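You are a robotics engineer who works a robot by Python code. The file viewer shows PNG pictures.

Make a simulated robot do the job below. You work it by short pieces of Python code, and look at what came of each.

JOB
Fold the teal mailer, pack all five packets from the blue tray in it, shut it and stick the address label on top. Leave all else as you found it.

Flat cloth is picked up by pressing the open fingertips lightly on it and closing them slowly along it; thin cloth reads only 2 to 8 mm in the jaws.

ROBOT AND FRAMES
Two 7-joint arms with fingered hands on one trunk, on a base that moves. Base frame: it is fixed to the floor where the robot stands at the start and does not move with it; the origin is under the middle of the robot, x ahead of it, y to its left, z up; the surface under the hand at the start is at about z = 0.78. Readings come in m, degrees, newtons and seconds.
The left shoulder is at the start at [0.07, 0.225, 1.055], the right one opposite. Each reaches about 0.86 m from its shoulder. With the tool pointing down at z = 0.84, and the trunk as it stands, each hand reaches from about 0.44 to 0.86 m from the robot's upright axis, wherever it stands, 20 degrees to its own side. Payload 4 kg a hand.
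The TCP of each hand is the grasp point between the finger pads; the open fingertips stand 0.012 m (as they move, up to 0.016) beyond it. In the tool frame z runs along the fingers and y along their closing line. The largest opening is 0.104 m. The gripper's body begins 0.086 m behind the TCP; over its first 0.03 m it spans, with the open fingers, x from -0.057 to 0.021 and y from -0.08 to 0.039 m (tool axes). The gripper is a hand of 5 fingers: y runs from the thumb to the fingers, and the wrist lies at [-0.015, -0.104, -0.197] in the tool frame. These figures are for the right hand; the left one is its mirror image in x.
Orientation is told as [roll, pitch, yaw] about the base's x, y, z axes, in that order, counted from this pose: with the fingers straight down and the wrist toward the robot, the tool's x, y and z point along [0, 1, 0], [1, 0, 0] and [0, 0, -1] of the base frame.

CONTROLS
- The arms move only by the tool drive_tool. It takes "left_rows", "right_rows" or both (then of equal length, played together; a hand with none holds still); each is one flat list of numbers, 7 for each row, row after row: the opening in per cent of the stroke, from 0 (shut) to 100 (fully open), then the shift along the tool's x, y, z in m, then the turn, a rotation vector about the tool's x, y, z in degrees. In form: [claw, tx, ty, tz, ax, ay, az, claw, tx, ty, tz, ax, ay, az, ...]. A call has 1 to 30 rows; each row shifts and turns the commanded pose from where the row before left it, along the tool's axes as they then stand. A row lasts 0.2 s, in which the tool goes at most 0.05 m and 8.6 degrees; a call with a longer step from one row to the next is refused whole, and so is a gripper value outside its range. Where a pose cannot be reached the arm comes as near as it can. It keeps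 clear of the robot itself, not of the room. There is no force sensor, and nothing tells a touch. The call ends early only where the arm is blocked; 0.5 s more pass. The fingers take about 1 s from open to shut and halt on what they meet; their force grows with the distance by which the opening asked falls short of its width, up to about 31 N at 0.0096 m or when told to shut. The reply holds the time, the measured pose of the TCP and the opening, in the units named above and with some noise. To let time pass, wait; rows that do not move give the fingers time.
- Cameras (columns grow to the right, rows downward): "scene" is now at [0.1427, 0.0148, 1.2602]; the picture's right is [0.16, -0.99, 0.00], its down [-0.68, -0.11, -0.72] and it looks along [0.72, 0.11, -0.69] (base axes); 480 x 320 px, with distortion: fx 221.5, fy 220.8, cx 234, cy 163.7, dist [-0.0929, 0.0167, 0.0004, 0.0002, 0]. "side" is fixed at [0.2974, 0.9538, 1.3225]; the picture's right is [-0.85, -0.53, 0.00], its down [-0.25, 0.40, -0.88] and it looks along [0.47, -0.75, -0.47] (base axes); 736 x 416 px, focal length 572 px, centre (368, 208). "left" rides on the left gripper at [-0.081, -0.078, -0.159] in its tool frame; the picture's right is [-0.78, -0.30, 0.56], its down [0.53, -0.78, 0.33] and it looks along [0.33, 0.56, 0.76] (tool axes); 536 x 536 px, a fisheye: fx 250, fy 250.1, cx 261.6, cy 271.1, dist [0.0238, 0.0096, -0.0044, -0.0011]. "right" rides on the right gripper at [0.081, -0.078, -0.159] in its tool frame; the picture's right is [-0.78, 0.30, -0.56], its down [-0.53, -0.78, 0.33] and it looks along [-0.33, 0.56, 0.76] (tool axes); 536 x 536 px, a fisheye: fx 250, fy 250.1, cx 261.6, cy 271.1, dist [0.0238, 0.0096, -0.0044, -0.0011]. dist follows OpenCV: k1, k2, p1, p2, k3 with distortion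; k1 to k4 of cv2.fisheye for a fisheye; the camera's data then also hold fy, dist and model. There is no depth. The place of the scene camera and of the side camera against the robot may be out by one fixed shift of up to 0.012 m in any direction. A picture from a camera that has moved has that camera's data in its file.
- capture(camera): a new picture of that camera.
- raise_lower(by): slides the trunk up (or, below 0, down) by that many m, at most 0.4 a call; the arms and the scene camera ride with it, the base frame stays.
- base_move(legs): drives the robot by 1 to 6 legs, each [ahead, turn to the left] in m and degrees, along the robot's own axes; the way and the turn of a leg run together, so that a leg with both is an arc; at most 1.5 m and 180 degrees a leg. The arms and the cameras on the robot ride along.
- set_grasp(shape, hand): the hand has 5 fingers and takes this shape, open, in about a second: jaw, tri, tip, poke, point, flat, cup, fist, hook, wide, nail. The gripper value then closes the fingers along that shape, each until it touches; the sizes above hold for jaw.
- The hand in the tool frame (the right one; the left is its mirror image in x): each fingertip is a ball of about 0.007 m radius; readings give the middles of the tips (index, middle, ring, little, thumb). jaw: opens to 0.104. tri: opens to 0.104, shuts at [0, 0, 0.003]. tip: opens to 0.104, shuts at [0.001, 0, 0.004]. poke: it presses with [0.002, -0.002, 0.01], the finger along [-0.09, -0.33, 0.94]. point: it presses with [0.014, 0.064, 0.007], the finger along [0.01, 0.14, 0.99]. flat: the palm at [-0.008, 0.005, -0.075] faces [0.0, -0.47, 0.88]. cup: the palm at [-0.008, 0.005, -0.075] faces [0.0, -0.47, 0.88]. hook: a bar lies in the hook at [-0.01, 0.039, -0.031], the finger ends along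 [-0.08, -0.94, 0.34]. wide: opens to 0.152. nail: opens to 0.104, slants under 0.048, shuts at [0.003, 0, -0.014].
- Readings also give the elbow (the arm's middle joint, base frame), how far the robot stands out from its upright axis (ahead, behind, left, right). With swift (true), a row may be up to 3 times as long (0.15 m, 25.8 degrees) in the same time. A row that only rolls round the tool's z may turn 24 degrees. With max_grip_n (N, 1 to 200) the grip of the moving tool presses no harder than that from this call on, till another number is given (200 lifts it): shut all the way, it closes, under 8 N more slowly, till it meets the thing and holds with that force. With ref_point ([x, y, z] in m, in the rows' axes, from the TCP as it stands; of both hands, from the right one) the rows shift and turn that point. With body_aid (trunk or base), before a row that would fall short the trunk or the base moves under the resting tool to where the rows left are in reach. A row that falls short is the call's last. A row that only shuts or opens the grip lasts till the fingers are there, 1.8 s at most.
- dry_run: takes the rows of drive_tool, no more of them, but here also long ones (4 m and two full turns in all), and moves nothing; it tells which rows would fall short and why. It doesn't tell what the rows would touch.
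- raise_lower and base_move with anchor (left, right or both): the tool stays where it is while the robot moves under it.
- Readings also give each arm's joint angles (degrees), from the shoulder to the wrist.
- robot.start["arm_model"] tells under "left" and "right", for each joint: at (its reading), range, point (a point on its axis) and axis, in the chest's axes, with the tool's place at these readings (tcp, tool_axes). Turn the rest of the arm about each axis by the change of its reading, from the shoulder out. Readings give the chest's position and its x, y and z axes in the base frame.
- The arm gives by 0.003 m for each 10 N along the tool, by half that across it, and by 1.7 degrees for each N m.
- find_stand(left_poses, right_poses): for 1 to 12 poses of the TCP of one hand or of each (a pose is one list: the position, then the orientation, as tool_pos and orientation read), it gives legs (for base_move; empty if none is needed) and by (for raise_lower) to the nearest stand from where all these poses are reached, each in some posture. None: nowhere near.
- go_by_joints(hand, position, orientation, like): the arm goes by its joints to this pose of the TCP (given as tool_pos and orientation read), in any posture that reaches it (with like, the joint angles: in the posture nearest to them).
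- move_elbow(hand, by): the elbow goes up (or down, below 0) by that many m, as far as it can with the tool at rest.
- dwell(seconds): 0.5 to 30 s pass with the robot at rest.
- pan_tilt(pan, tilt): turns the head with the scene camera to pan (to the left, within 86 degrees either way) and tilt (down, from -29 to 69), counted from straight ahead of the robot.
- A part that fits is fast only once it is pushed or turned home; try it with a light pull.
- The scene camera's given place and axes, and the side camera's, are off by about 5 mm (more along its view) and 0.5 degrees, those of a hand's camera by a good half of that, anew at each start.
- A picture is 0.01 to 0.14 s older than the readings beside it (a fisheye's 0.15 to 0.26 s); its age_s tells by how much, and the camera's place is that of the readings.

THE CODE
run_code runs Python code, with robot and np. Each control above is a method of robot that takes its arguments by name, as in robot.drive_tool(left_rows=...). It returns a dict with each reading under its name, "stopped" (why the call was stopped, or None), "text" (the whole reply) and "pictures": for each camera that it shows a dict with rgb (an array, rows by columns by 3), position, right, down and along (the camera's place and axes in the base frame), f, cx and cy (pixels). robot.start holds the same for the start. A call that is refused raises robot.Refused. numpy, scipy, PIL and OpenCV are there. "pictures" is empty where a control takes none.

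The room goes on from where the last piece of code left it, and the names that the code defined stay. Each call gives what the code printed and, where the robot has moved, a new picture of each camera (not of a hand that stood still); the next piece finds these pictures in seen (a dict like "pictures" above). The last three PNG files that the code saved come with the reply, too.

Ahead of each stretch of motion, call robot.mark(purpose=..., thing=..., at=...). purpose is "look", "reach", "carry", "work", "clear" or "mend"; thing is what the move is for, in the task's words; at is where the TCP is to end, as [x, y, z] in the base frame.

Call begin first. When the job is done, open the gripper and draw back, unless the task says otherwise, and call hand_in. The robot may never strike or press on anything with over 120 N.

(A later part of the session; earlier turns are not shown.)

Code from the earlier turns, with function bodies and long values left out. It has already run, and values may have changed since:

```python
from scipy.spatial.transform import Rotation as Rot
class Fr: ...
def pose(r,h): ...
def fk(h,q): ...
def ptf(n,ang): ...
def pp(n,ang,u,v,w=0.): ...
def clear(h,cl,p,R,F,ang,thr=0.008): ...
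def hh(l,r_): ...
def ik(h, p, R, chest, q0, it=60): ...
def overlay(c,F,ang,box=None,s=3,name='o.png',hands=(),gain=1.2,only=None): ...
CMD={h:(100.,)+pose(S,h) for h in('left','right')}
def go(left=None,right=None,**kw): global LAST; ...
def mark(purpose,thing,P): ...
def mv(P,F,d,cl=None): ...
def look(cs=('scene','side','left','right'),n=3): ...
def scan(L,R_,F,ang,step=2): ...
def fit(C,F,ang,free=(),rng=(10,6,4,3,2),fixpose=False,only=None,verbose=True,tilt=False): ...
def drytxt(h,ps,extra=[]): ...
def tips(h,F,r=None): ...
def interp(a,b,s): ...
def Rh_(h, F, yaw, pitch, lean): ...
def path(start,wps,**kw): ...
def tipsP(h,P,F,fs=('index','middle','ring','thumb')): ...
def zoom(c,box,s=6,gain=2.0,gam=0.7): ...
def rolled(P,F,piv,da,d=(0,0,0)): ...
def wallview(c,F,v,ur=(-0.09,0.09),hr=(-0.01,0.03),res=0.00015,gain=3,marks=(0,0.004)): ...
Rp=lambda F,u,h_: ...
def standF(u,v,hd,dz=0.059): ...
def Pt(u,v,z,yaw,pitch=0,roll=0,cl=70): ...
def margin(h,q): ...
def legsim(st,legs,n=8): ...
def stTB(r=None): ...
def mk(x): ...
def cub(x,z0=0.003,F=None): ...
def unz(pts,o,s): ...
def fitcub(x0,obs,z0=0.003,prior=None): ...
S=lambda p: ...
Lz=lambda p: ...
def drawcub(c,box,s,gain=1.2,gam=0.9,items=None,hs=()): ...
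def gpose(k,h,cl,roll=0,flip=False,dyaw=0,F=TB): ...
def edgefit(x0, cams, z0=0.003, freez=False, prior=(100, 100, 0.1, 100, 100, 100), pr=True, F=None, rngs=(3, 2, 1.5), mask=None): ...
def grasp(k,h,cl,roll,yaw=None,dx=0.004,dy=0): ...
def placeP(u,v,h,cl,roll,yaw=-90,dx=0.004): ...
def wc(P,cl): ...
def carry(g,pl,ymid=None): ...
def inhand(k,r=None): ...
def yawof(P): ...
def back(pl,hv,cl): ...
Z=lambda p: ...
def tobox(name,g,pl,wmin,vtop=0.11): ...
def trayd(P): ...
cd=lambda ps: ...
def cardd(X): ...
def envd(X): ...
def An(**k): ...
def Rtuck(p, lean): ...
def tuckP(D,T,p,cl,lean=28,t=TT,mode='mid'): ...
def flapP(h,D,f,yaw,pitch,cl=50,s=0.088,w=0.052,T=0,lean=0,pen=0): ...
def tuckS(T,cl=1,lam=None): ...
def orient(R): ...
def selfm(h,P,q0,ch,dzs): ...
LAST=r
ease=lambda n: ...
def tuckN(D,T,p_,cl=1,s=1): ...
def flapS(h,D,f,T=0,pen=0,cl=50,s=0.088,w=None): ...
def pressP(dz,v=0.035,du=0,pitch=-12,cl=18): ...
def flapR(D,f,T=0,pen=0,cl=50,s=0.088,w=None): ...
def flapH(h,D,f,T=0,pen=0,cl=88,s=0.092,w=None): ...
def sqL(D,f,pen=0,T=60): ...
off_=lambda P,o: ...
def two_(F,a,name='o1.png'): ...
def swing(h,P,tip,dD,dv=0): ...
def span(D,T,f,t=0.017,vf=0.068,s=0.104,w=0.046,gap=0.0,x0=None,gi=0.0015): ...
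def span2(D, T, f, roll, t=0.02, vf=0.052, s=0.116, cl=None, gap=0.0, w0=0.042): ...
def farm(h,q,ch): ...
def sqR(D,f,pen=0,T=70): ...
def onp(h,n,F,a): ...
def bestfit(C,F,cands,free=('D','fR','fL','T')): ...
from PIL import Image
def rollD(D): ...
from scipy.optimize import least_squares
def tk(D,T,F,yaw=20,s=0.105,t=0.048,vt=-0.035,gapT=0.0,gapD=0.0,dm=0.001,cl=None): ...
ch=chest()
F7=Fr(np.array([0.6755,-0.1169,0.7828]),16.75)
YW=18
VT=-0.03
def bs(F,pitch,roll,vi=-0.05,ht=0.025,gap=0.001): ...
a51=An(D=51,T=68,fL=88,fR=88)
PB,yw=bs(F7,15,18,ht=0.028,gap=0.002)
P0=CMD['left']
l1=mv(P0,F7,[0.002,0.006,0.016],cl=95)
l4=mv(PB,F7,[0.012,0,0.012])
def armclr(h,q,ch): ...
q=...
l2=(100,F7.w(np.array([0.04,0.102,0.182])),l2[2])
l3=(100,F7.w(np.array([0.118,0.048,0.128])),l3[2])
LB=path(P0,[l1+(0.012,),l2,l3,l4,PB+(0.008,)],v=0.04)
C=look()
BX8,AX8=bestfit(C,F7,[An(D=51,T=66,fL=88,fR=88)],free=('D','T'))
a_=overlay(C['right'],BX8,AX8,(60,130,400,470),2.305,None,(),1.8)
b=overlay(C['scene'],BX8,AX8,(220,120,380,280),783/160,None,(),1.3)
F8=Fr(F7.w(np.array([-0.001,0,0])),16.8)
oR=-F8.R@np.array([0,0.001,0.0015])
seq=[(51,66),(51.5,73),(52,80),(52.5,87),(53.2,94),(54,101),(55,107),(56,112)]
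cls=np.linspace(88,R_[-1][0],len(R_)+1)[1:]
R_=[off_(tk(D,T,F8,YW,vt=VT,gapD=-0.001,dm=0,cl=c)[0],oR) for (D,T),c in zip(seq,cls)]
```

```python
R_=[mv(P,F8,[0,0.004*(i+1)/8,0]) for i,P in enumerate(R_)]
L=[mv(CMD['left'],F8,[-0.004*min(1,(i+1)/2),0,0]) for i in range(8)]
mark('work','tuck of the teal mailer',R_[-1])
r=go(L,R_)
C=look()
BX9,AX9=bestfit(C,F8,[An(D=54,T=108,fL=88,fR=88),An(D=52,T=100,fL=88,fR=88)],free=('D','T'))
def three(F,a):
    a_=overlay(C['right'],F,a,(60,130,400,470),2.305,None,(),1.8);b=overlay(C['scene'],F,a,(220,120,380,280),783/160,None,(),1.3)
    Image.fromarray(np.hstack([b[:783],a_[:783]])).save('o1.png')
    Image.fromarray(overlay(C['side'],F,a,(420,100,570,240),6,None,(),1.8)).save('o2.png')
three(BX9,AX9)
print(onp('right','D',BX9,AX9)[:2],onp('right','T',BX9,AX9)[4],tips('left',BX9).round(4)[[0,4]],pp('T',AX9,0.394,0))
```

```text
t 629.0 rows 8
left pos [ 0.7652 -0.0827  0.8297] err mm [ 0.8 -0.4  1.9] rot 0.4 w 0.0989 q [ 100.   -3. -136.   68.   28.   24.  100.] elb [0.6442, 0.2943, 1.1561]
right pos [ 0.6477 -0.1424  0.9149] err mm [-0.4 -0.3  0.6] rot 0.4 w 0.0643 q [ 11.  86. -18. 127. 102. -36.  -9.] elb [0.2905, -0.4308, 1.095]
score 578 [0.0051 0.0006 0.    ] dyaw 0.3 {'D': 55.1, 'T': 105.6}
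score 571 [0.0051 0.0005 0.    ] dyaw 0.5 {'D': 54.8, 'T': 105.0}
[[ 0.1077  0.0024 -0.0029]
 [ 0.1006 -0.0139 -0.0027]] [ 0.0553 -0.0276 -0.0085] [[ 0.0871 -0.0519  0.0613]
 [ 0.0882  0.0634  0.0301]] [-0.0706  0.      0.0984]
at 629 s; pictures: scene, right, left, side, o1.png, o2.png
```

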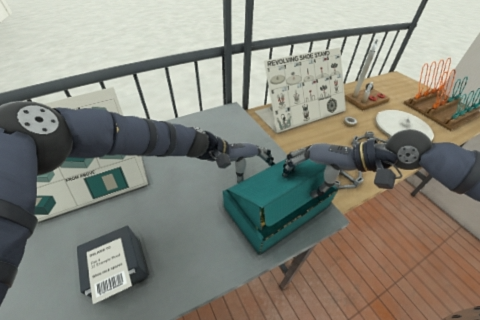

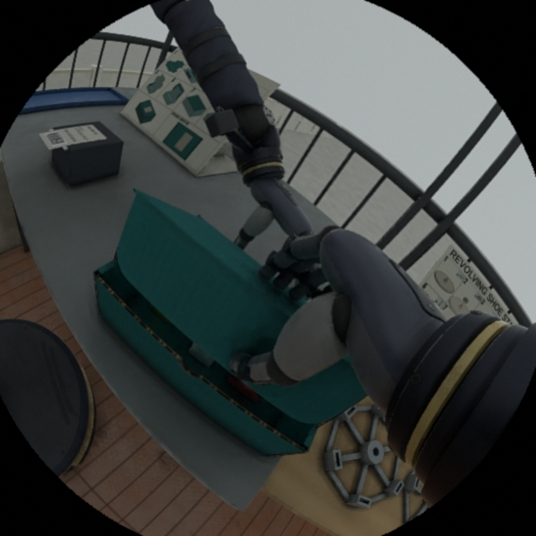

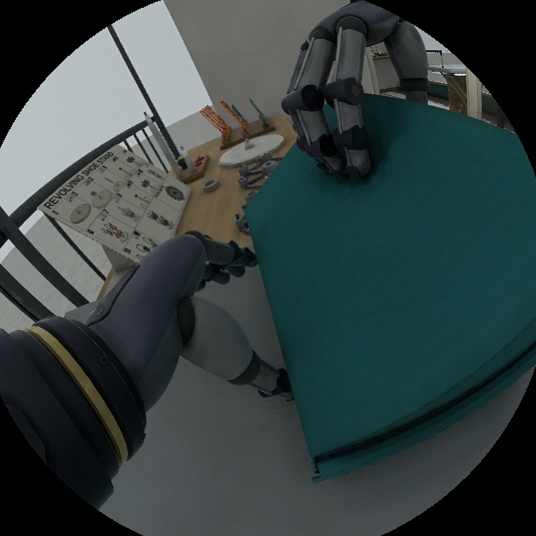

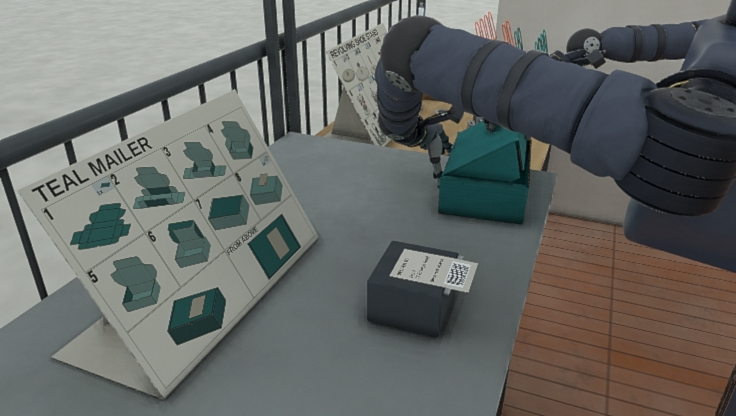

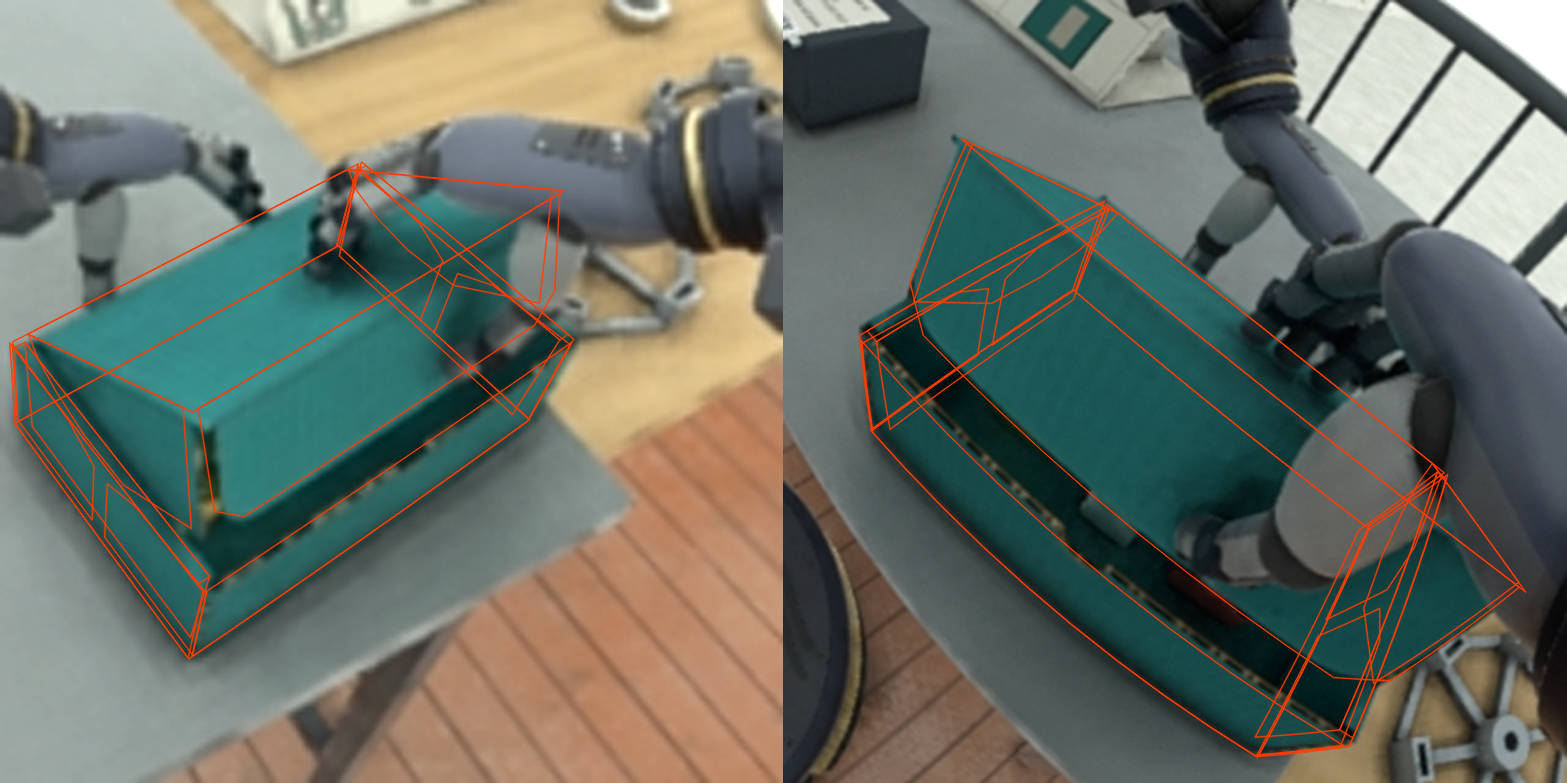

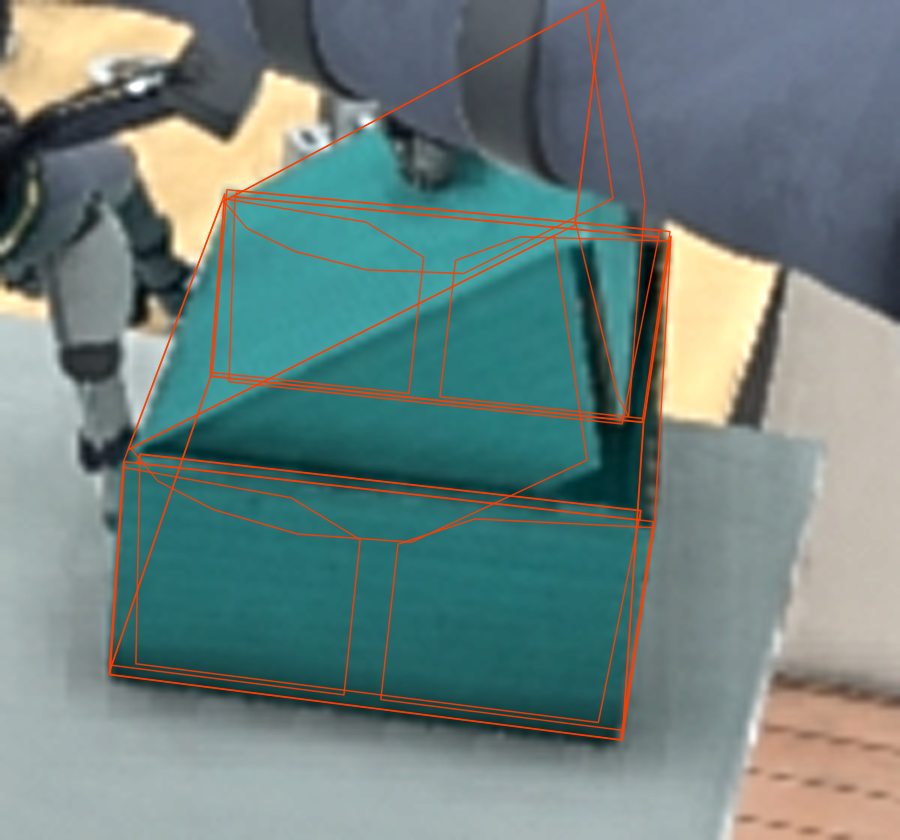

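```python
Ft=Fr(F8.w(np.array([0.002,0,0])),16.9)
for D,T in [(57,105),(58,107),(56.5,108)]:
    G,a=fit(C,Ft,An(D=D,T=T,fL=88,fR=88),free=('D','T'),rng=(3,2,2,1.5),verbose=False)
    print(np.round(F8.l(G.o),4),round(G.yaw,1),a['D'],a['T'],onp('right','D',G,a)[:2,2],onp('right','T',G,a)[4],tips('left',G)[[0,4],0].round(4),pp('T',a,0.394,0))
three(G,a)
Image.fromarray(overlay(C['left'],G,a,(150,60,536,500),2,None,(),1.8)).save('o3.png')
```

```text
[0.0023 0.0001 0.    ] 16.7 55.92505711332021 103.96580113492567 [-0.006  -0.0058] [ 0.0522 -0.0276 -0.0043] [0.0903 0.0905] [-0.0729  0.      0.0968]
[0.0025 0.0001 0.    ] 16.7 56.59937486886066 105.73374457458195 [-0.0071 -0.0068] [ 0.0502 -0.0276 -0.0062] [0.0901 0.0902] [-0.071   0.      0.0943]
[0.0022 0.0001 0.    ] 16.8 55.75534668792249 108.92166087744246 [-0.0057 -0.0055] [ 0.0521 -0.0275 -0.0088] [0.0903 0.0907] [-0.0668  0.      0.0955]
at 629 s; pictures: o1.png, o2.png, o3.png
```

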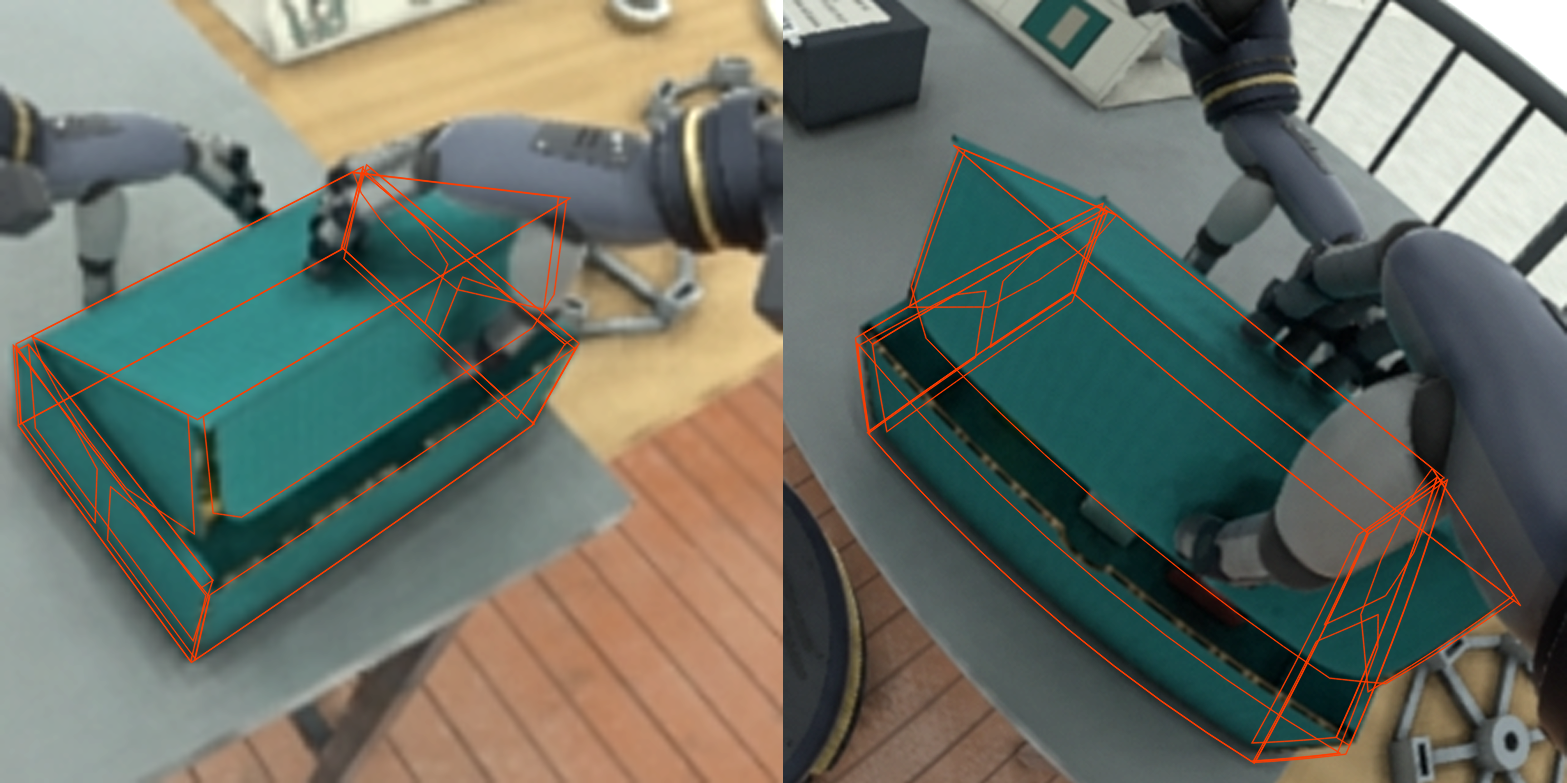

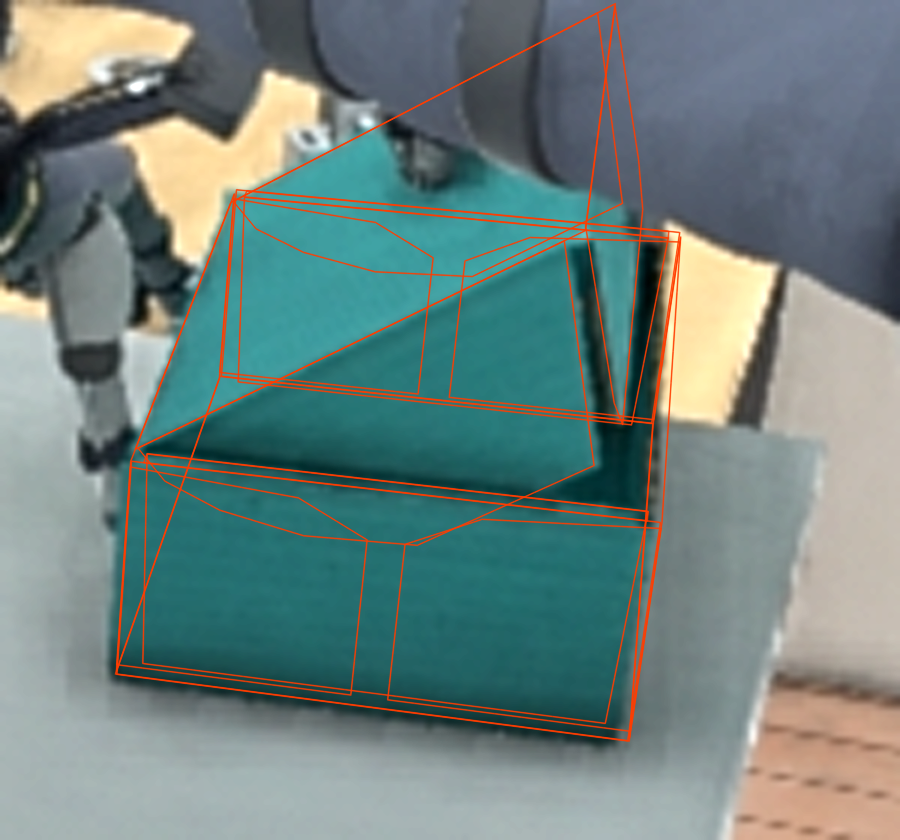

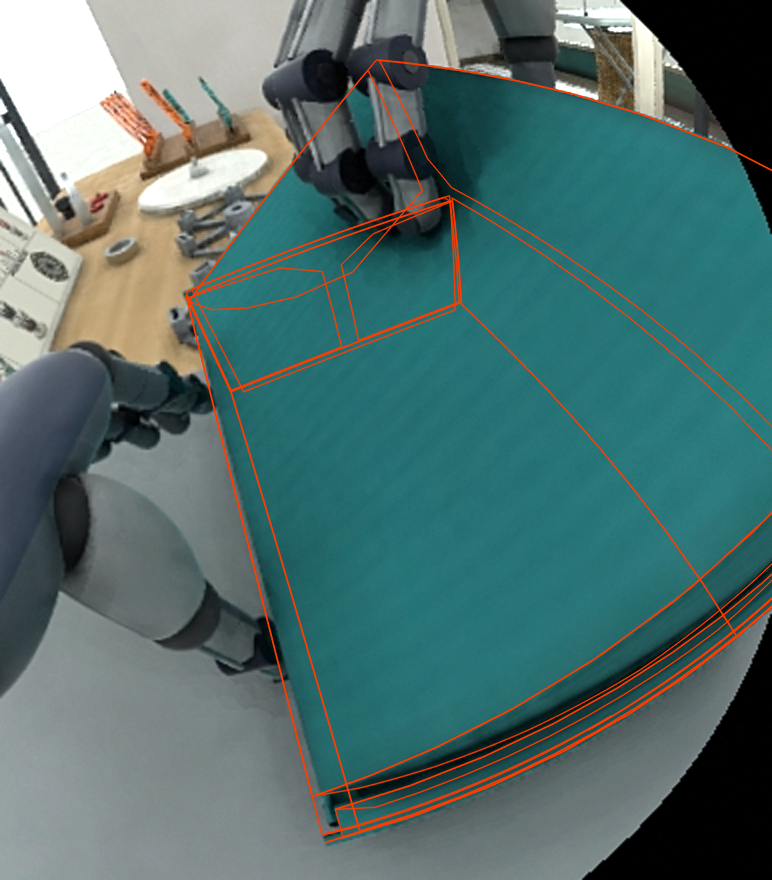

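```python
F9=Fr(F8.w(np.array([0.003,0,0])),16.8)
hg=F9.w(np.array([0.0835,0,0.0762]));ax=F9.R[:,1]
def rotH(P,deg,o=np.zeros(3)):
    Rr=Rot.from_rotvec(-ax*np.radians(deg)).as_matrix();return (P[0],hg+Rr@(P[1]-hg)+F9.R@o,Rr@P[2])
P0=CMD['right'];act=(P0[0],)+pose(LAST,'right')
R_=[rotH(P0,10*s,np.array([0.001,0,0])*s) for s in ease(6)]
print(tips('right',F9).round(4)[[0,4]]);print(tipsP('right',R_[-1],F9).round(4),clear('right',*R_[-1],F9,An(D=66.5,T=107,fL=88,fR=88),0.008))
d=drytxt('right',R_);print(d)
if d.startswith('every'):
    mark('work','tuck of the teal mailer',R_[-1])
    r=go(None,R_)
    C=look()
    G,a=fit(C,F9,An(D=66,T=106,fL=88,fR=88),free=('D','T'),rng=(4,3,2,1.5),verbose=False)
    print(np.round(F9.l(G.o),4),round(G.yaw,1),a['D'],a['T'],onp('right','D',G,a)[:2,2],onp('right','T',G,a)[4],tips('right',G)[4],pp('T',a,0.394,0))
    zoom(C['right'],(70,200,340,480),4,2.5,0.7)
    three(G,a)
    Image.fromarray(np.clip(C['right']['rgb'][200:480,70:350]*2.2,0,255).astype('uint8')).resize((1120,1120),Image.LANCZOS).save('o3.png')
```

```text
[[-0.001   0.003   0.1402]
 [-0.0717 -0.0274  0.1183]]
[[-0.0111  0.0015  0.1238]
 [-0.0043 -0.0138  0.1207]
 [ 0.0018 -0.0301  0.1222]
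 [-0.0745 -0.027   0.0916]] ['D:middleT -3', 'T:thumbT -3']
every row is in reach
t 630.8 rows 6
left pos [ 0.7652 -0.0826  0.8298] err mm [ 0.8 -0.3  2. ] rot 0.4 w 0.0988 q [ 100.   -3. -136.   68.   28.   24.  100.] elb [0.6442, 0.2943, 1.1561]
right pos [ 0.6406 -0.1435  0.894 ] err mm [-1.   0.6  1.2] rot 0.4 w 0.0629 q [ 12.  95. -35. 129. 131. -12. -46.] elb [0.2799, -0.4311, 1.1361]
[-0.0004  0.0006  0.    ] 16.9 65.32383003956076 104.31818778049205 [-0.0043 -0.0056] [ 0.0537 -0.0274 -0.0045] [-0.076  -0.0274  0.091 ] [-0.0737  0.      0.071 ]
at 631 s; pictures: scene, right, side, o1.png, o2.png, o3.png
```

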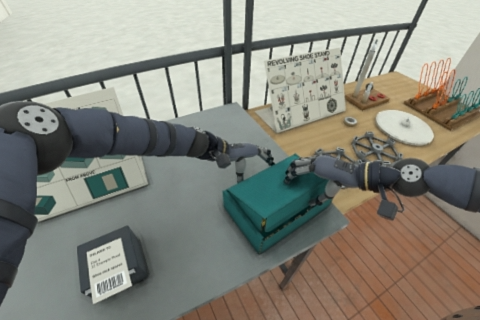

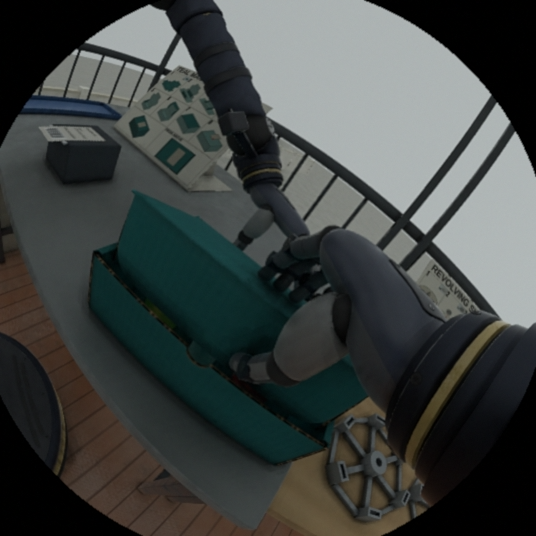

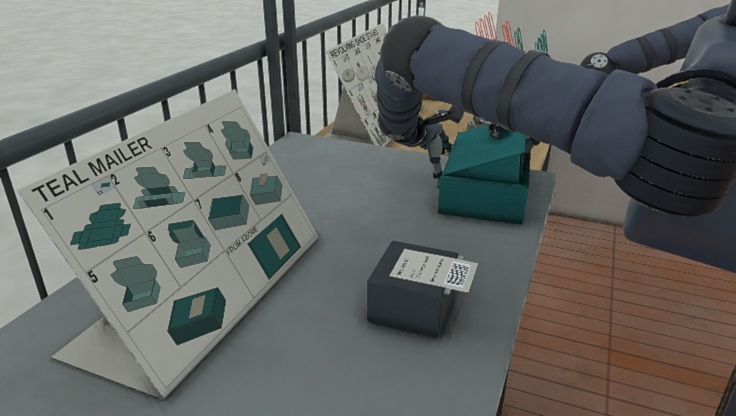

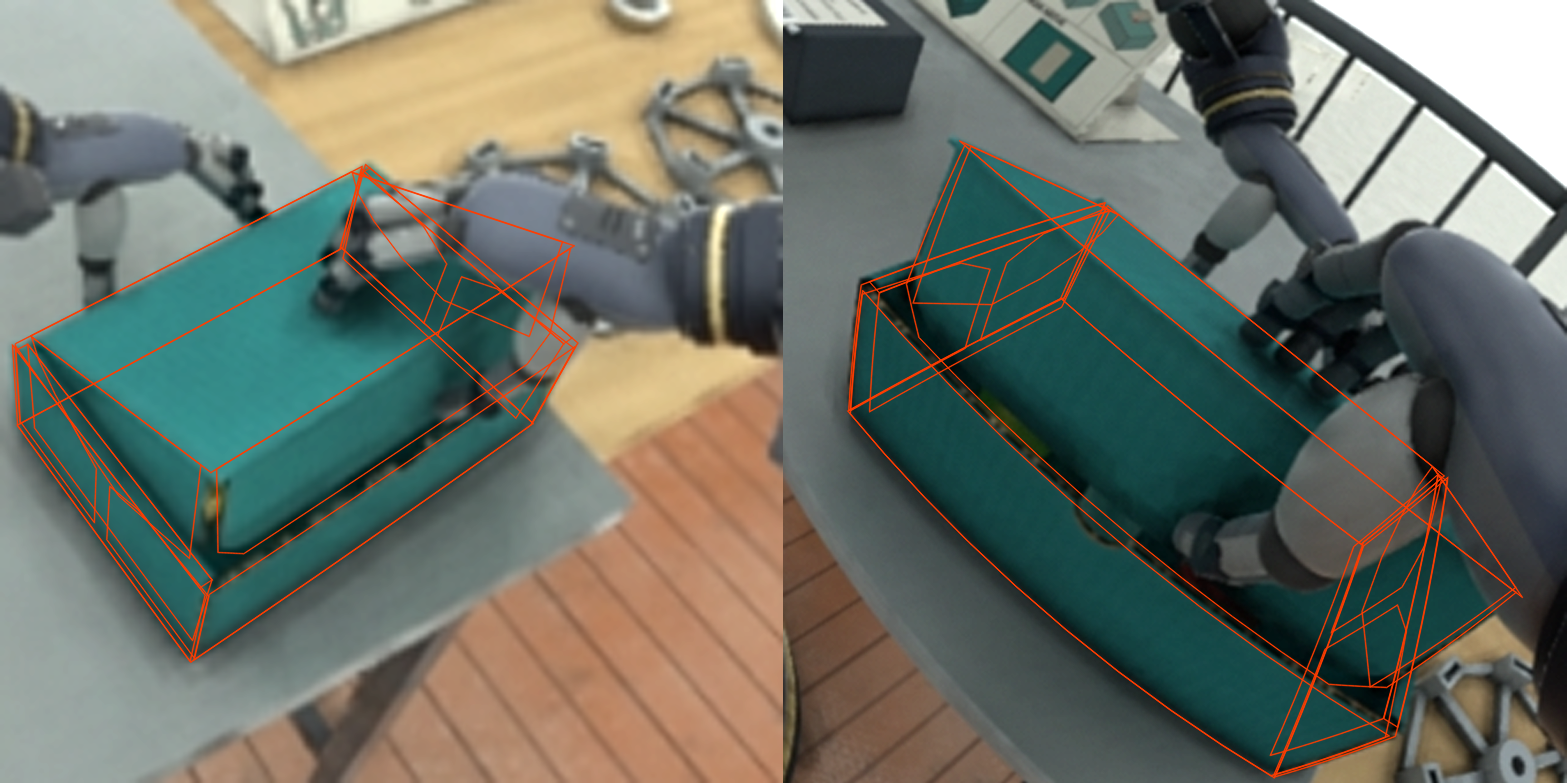

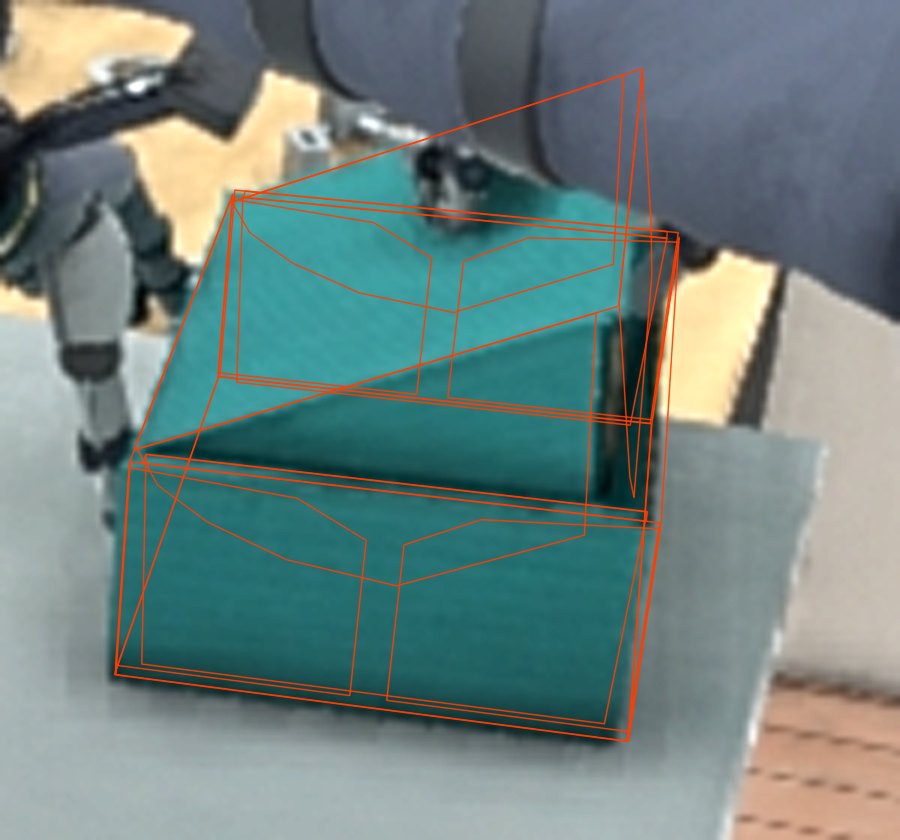

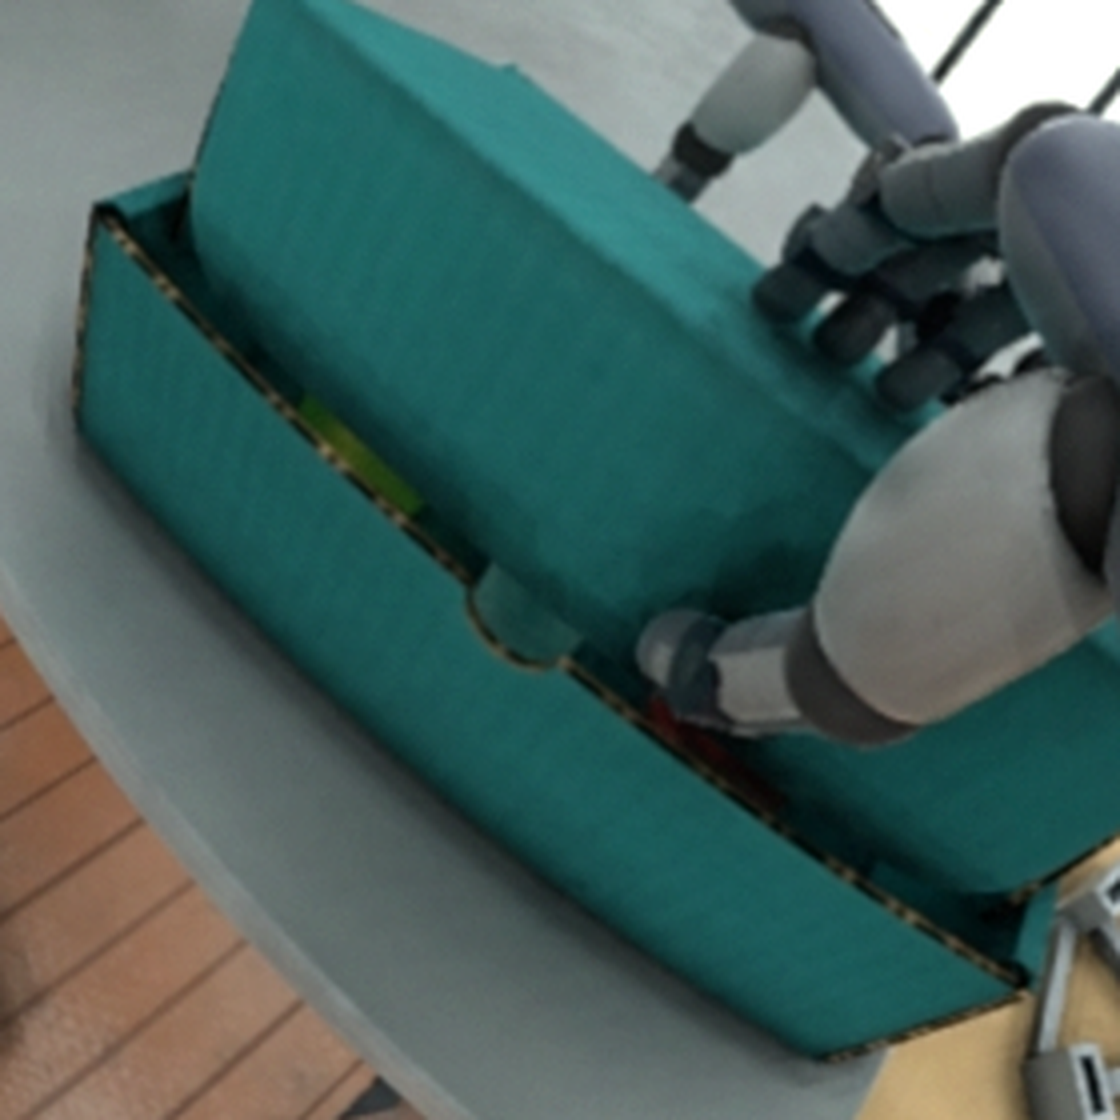

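```python
def tk2(D,F,cl,ht,yaw=18,s=0.107,vi=0.002,gapD=-0.001):
    a=An(D=D);RD,tD=ptf('D',a)
    def mk(x): return (cl,x[:3],Rh_('right',F,yaw,x[3],x[4]))
    def f_(x):
        t4=tipsP('right',mk(x),F);Y=(t4[:3]-tD)@RD;g=-Y[:,2]-0.0013-0.0085
        return np.r_[Y[0,0]-0.161-s,g[0]-gapD,g[1]-g[0],t4[3,2]-ht,Y[0,1]-vi]*1000
    s_=least_squares(f_,np.r_[F.w(np.array([-0.04,-0.02,0.1])),15,5],x_scale=[.01]*3+[10]*2);return mk(s_.x),s_.x[3:]
clR=CMD['right'][0]
print(tipsP('right',CMD['right'],F9).round(4))
R_=[]
for D,s in [(68,0.1055),(70,0.105),(72,0.1045),(74,0.1045),(75.5,0.1045)]:
    P,x=tk2(D,F9,clR,0.0915,s=s,gapD=-0.002);R_.append(P);print(D,x.round(),tipsP('right',P,F9)[[0,3]].round(4).tolist(),clear('right',*P,F9,An(D=D,T=104,fL=88,fR=88),0.006))
d=drytxt('right',R_);print(d)
```

```text
[[-0.0111  0.0015  0.1238]
 [-0.0043 -0.0138  0.1207]
 [ 0.0018 -0.0301  0.1222]
 [-0.0745 -0.027   0.0916]]
68 [23.  7.] [[-0.0119, 0.002, 0.1217], [-0.0767, -0.0255, 0.0915]] ['D:indexT -2', 'T:thumbT -3']
70 [21.  6.] [[-0.0129, 0.002, 0.1182], [-0.0791, -0.0259, 0.0915]] ['D:middleT -2', 'T:thumbT -0']
72 [18.  5.] [[-0.0139, 0.002, 0.1147], [-0.0812, -0.0263, 0.0915]] ['D:middleT -2', 'T:thumbT 2']
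74 [15.  4.] [[-0.0152, 0.002, 0.1113], [-0.0835, -0.0266, 0.0915]] ['D:indexT -2', 'T:thumbT 4']
75.5 [13.  3.] [[-0.016, 0.002, 0.1087], [-0.085, -0.0268, 0.0915]] ['D:indexT -2', 'T:thumbT 5']
every row is in reach
at 631 s; pictures: scene, side
```

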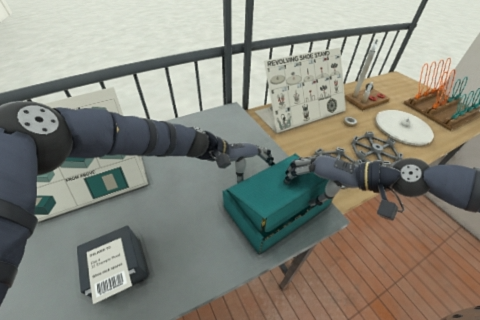

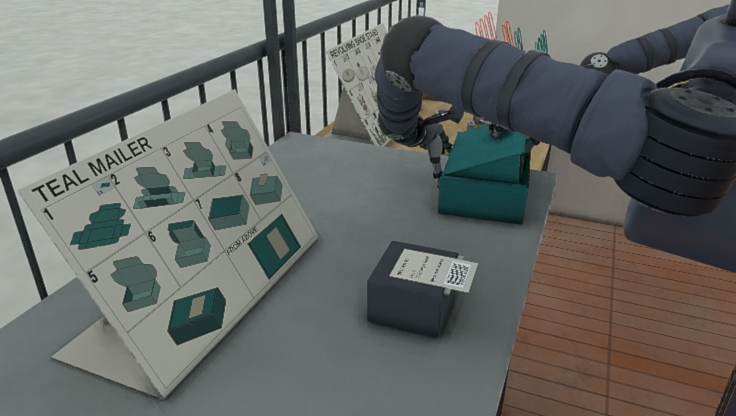

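```python
R_=[tk2(D,F9,clR,0.0912,s=s,gapD=-0.002)[0] for D,s in [(68,0.104),(70,0.1025),(72,0.1015),(74,0.1015),(75.5,0.102)]]
mark('work','lid of the teal mailer',R_[-1])
r=go(None,R_)
C=look()
G,a=fit(C,F9,An(D=75,T=102,fL=88,fR=88),free=('D','T'),rng=(4,3,2,1.5),verbose=False)
print(np.round(F9.l(G.o),4),round(G.yaw,1),a['D'],a['T'],onp('right','D',G,a)[:2,2],onp('right','T',G,a)[4],tips('right',G)[4],pp('T',a,0.394,0))
three(G,a)
Image.fromarray(np.clip(C['right']['rgb'][200:480,70:350]*2.2,0,255).astype('uint8')).resize((1120,1120),Image.LANCZOS).save('o3.png')
```

```text
t 632.2 rows 5
left pos [ 0.7654 -0.0826  0.8297] err mm [ 1.  -0.3  1.9] rot 0.4 w 0.0972 q [ 100.   -3. -136.   68.   28.   24.  100.] elb [0.6442, 0.2943, 1.1561]
right pos [ 0.6366 -0.1446  0.8871] err mm [0.1 0.2 1.9] rot 0.8 w 0.0618 q [-24. 128. -11. 134. 112.  12. -11.] elb [0.3733, -0.3687, 1.2919]
[ 0.0006 -0.0001  0.    ] 17.0 74.094560210109 99.64509065106913 [-0.0059 -0.0076] [ 0.0292 -0.0256 -0.0098] [-0.0833 -0.0256  0.0921] [-0.077   0.      0.0473]
at 639 s; pictures: scene, right, left, side, o1.png, o2.png, o3.png
```

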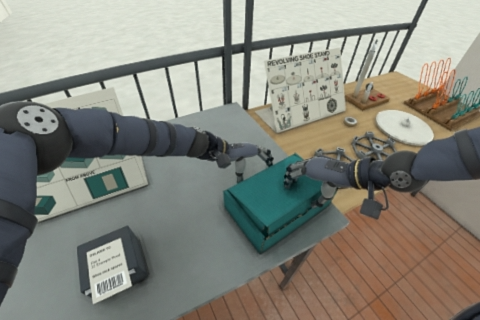

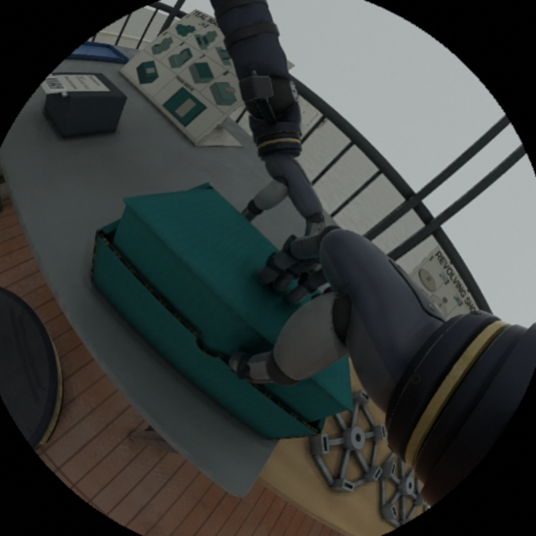

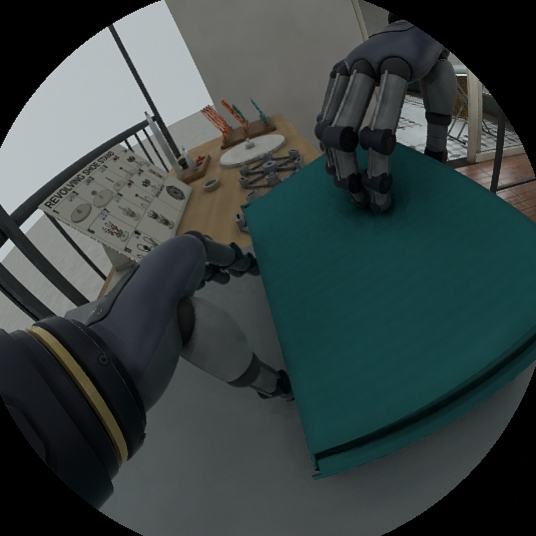

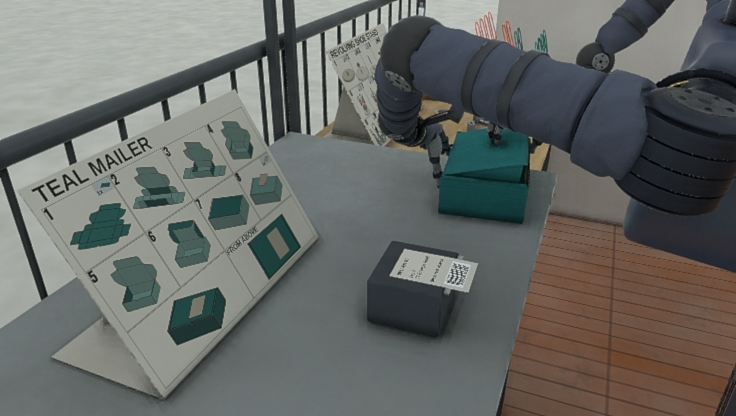

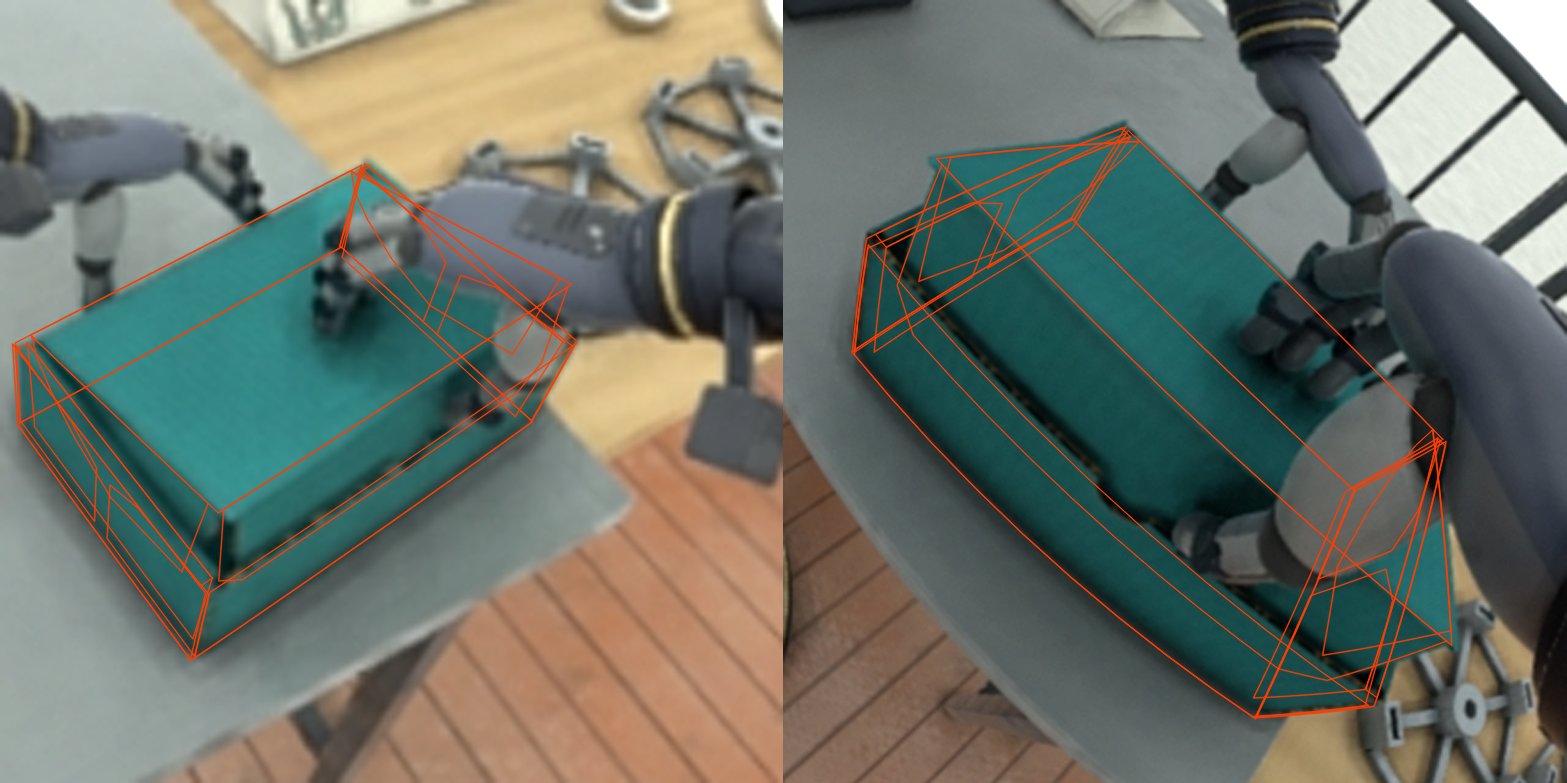

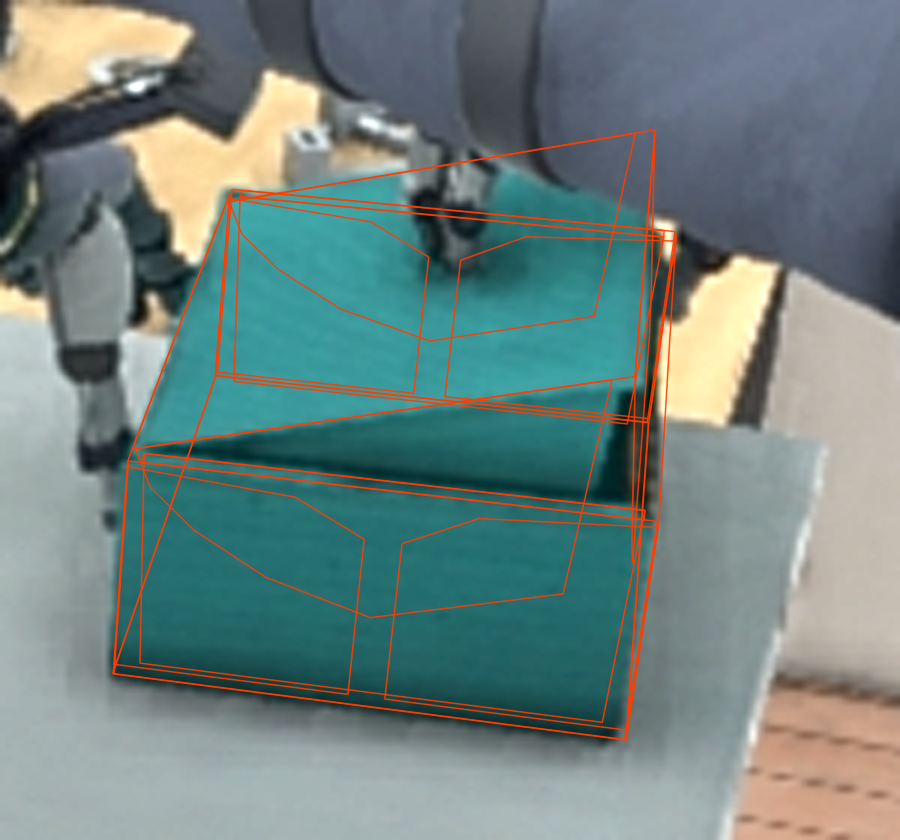

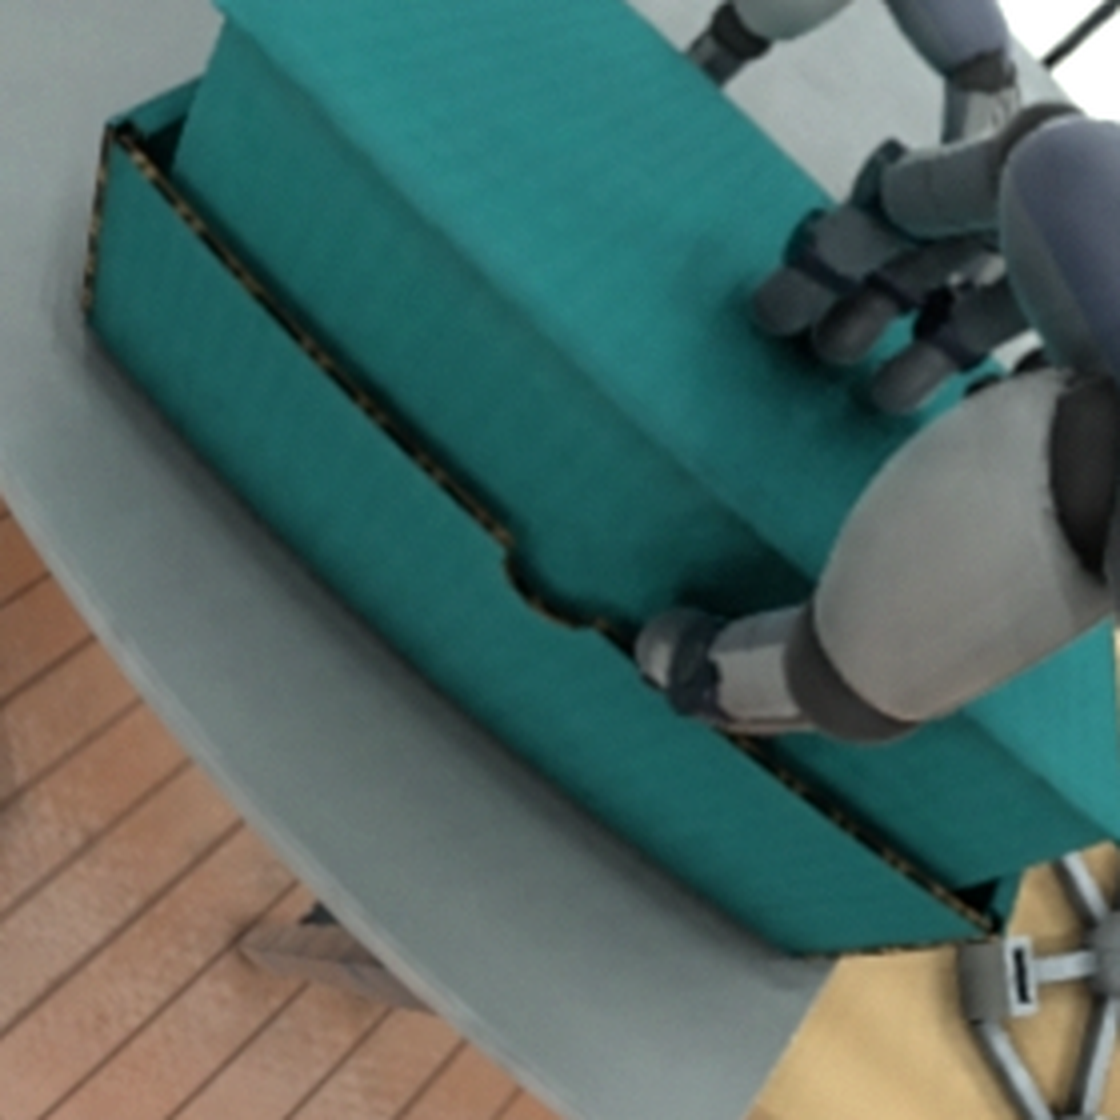

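```python
F10=Fr(F9.w(np.array([0.0005,0,0])),16.9)
def tk3(D,F,cl,pitch,yaw=18,s=0.103,vi=0.002,gapD=-0.002):
    a=An(D=D);RD,tD=ptf('D',a)
    def mk(x): return (cl,x[:3],Rh_('right',F,yaw,pitch,x[3]))
    def f_(x):
        t4=tipsP('right',mk(x),F);Y=(t4[:3]-tD)@RD;g=-Y[:,2]-0.0013-0.0085
        return np.r_[Y[0,0]-0.161-s,g[0]-gapD,g[1]-g[0],Y[0,1]-vi]*1000
    s_=least_squares(f_,np.r_[F.w(np.array([-0.04,-0.02,0.1])),3],x_scale=[.01]*3+[10]);return mk(s_.x)
seq=[(77,65,12),(79.5,70,11),(82,74,10),(84.5,77.5,9),(87,81,8),(89,84.5,8),(90.5,84.5,8),(91.5,84.5,8)]
R_=[tk3(D,F10,cl,pt) for D,cl,pt in seq]
for P,(D,cl,pt) in zip(R_,seq): print(tipsP('right',P,F10)[[0,3]].round(4).tolist(),clear('right',*P,F10,An(D=D,T=95,fL=88,fR=88),0.008))
d=drytxt('right',R_);print(d)
if d.startswith('every'):
    mark('work','lid of the teal mailer',R_[-1])
    r=go(None,R_)
    C=look()
    G,a=fit(C,F10,An(D=89,T=92,fL=88,fR=88),free=('D',),rng=(4,3,2,1.5),verbose=False)
    print(np.round(F10.l(G.o),4),round(G.yaw,1),a['D'],tips('right',G).round(4))
    three(G,a)
    Image.fromarray(np.clip(C['right']['rgb'][150:480,50:380]*2.2,0,255).astype('uint8')).resize((1120,1120),Image.LANCZOS).save('o3.png')
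```

```text
[[-0.0154, 0.002, 0.1057], [-0.0902, -0.0287, 0.0894]] ['F:thumbT 6', 'D:indexT -2', 'T:thumbT 6']
[[-0.0166, 0.002, 0.1014], [-0.0965, -0.0303, 0.0855]] ['F:thumbT 8', 'D:middleT -2']
[[-0.0176, 0.002, 0.097], [-0.1017, -0.0316, 0.082]] ['D:middleT -2']
[[-0.0184, 0.002, 0.0925], [-0.1062, -0.0328, 0.0787]] ['D:middleT -2']
[[-0.019, 0.002, 0.0881], [-0.1104, -0.034, 0.0755]] ['D:indexT -2']
[[-0.0194, 0.002, 0.0845], [-0.1142, -0.0351, 0.0715]] ['D:middleT -2']
[[-0.0196, 0.002, 0.0818], [-0.1144, -0.0351, 0.0688]] ['D:indexT -2']
[[-0.0196, 0.002, 0.08], [-0.1145, -0.0351, 0.0671]] ['D:middleT -2']
every row is in reach
t 643.8 rows 8
left pos [ 0.7654 -0.0825  0.8298] err mm [ 1.  -0.2  2. ] rot 0.4 w 0.0969 q [ 100.   -3. -136.   68.   28.   24.  100.] elb [0.6442, 0.2943, 1.1561]
right pos [ 0.6194 -0.1538  0.861 ] err mm [-0.7  0.1  1.8] rot 0.5 w 0.0887 q [-30. 139. -12. 137. 132.  22. -30.] elb [0.4153, -0.3305, 1.318]
[-0.0002  0.0001  0.    ] 16.8 89.36512608662494 [[-0.02    0.0019  0.0813]
 [-0.0125 -0.0132  0.0826]
 [-0.0105 -0.0298  0.0871]
 [-0.0096 -0.0435  0.103 ]
 [-0.1151 -0.0353  0.0677]]
at 651 s; pictures: scene, right, side, o1.png, o2.png, o3.png
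```

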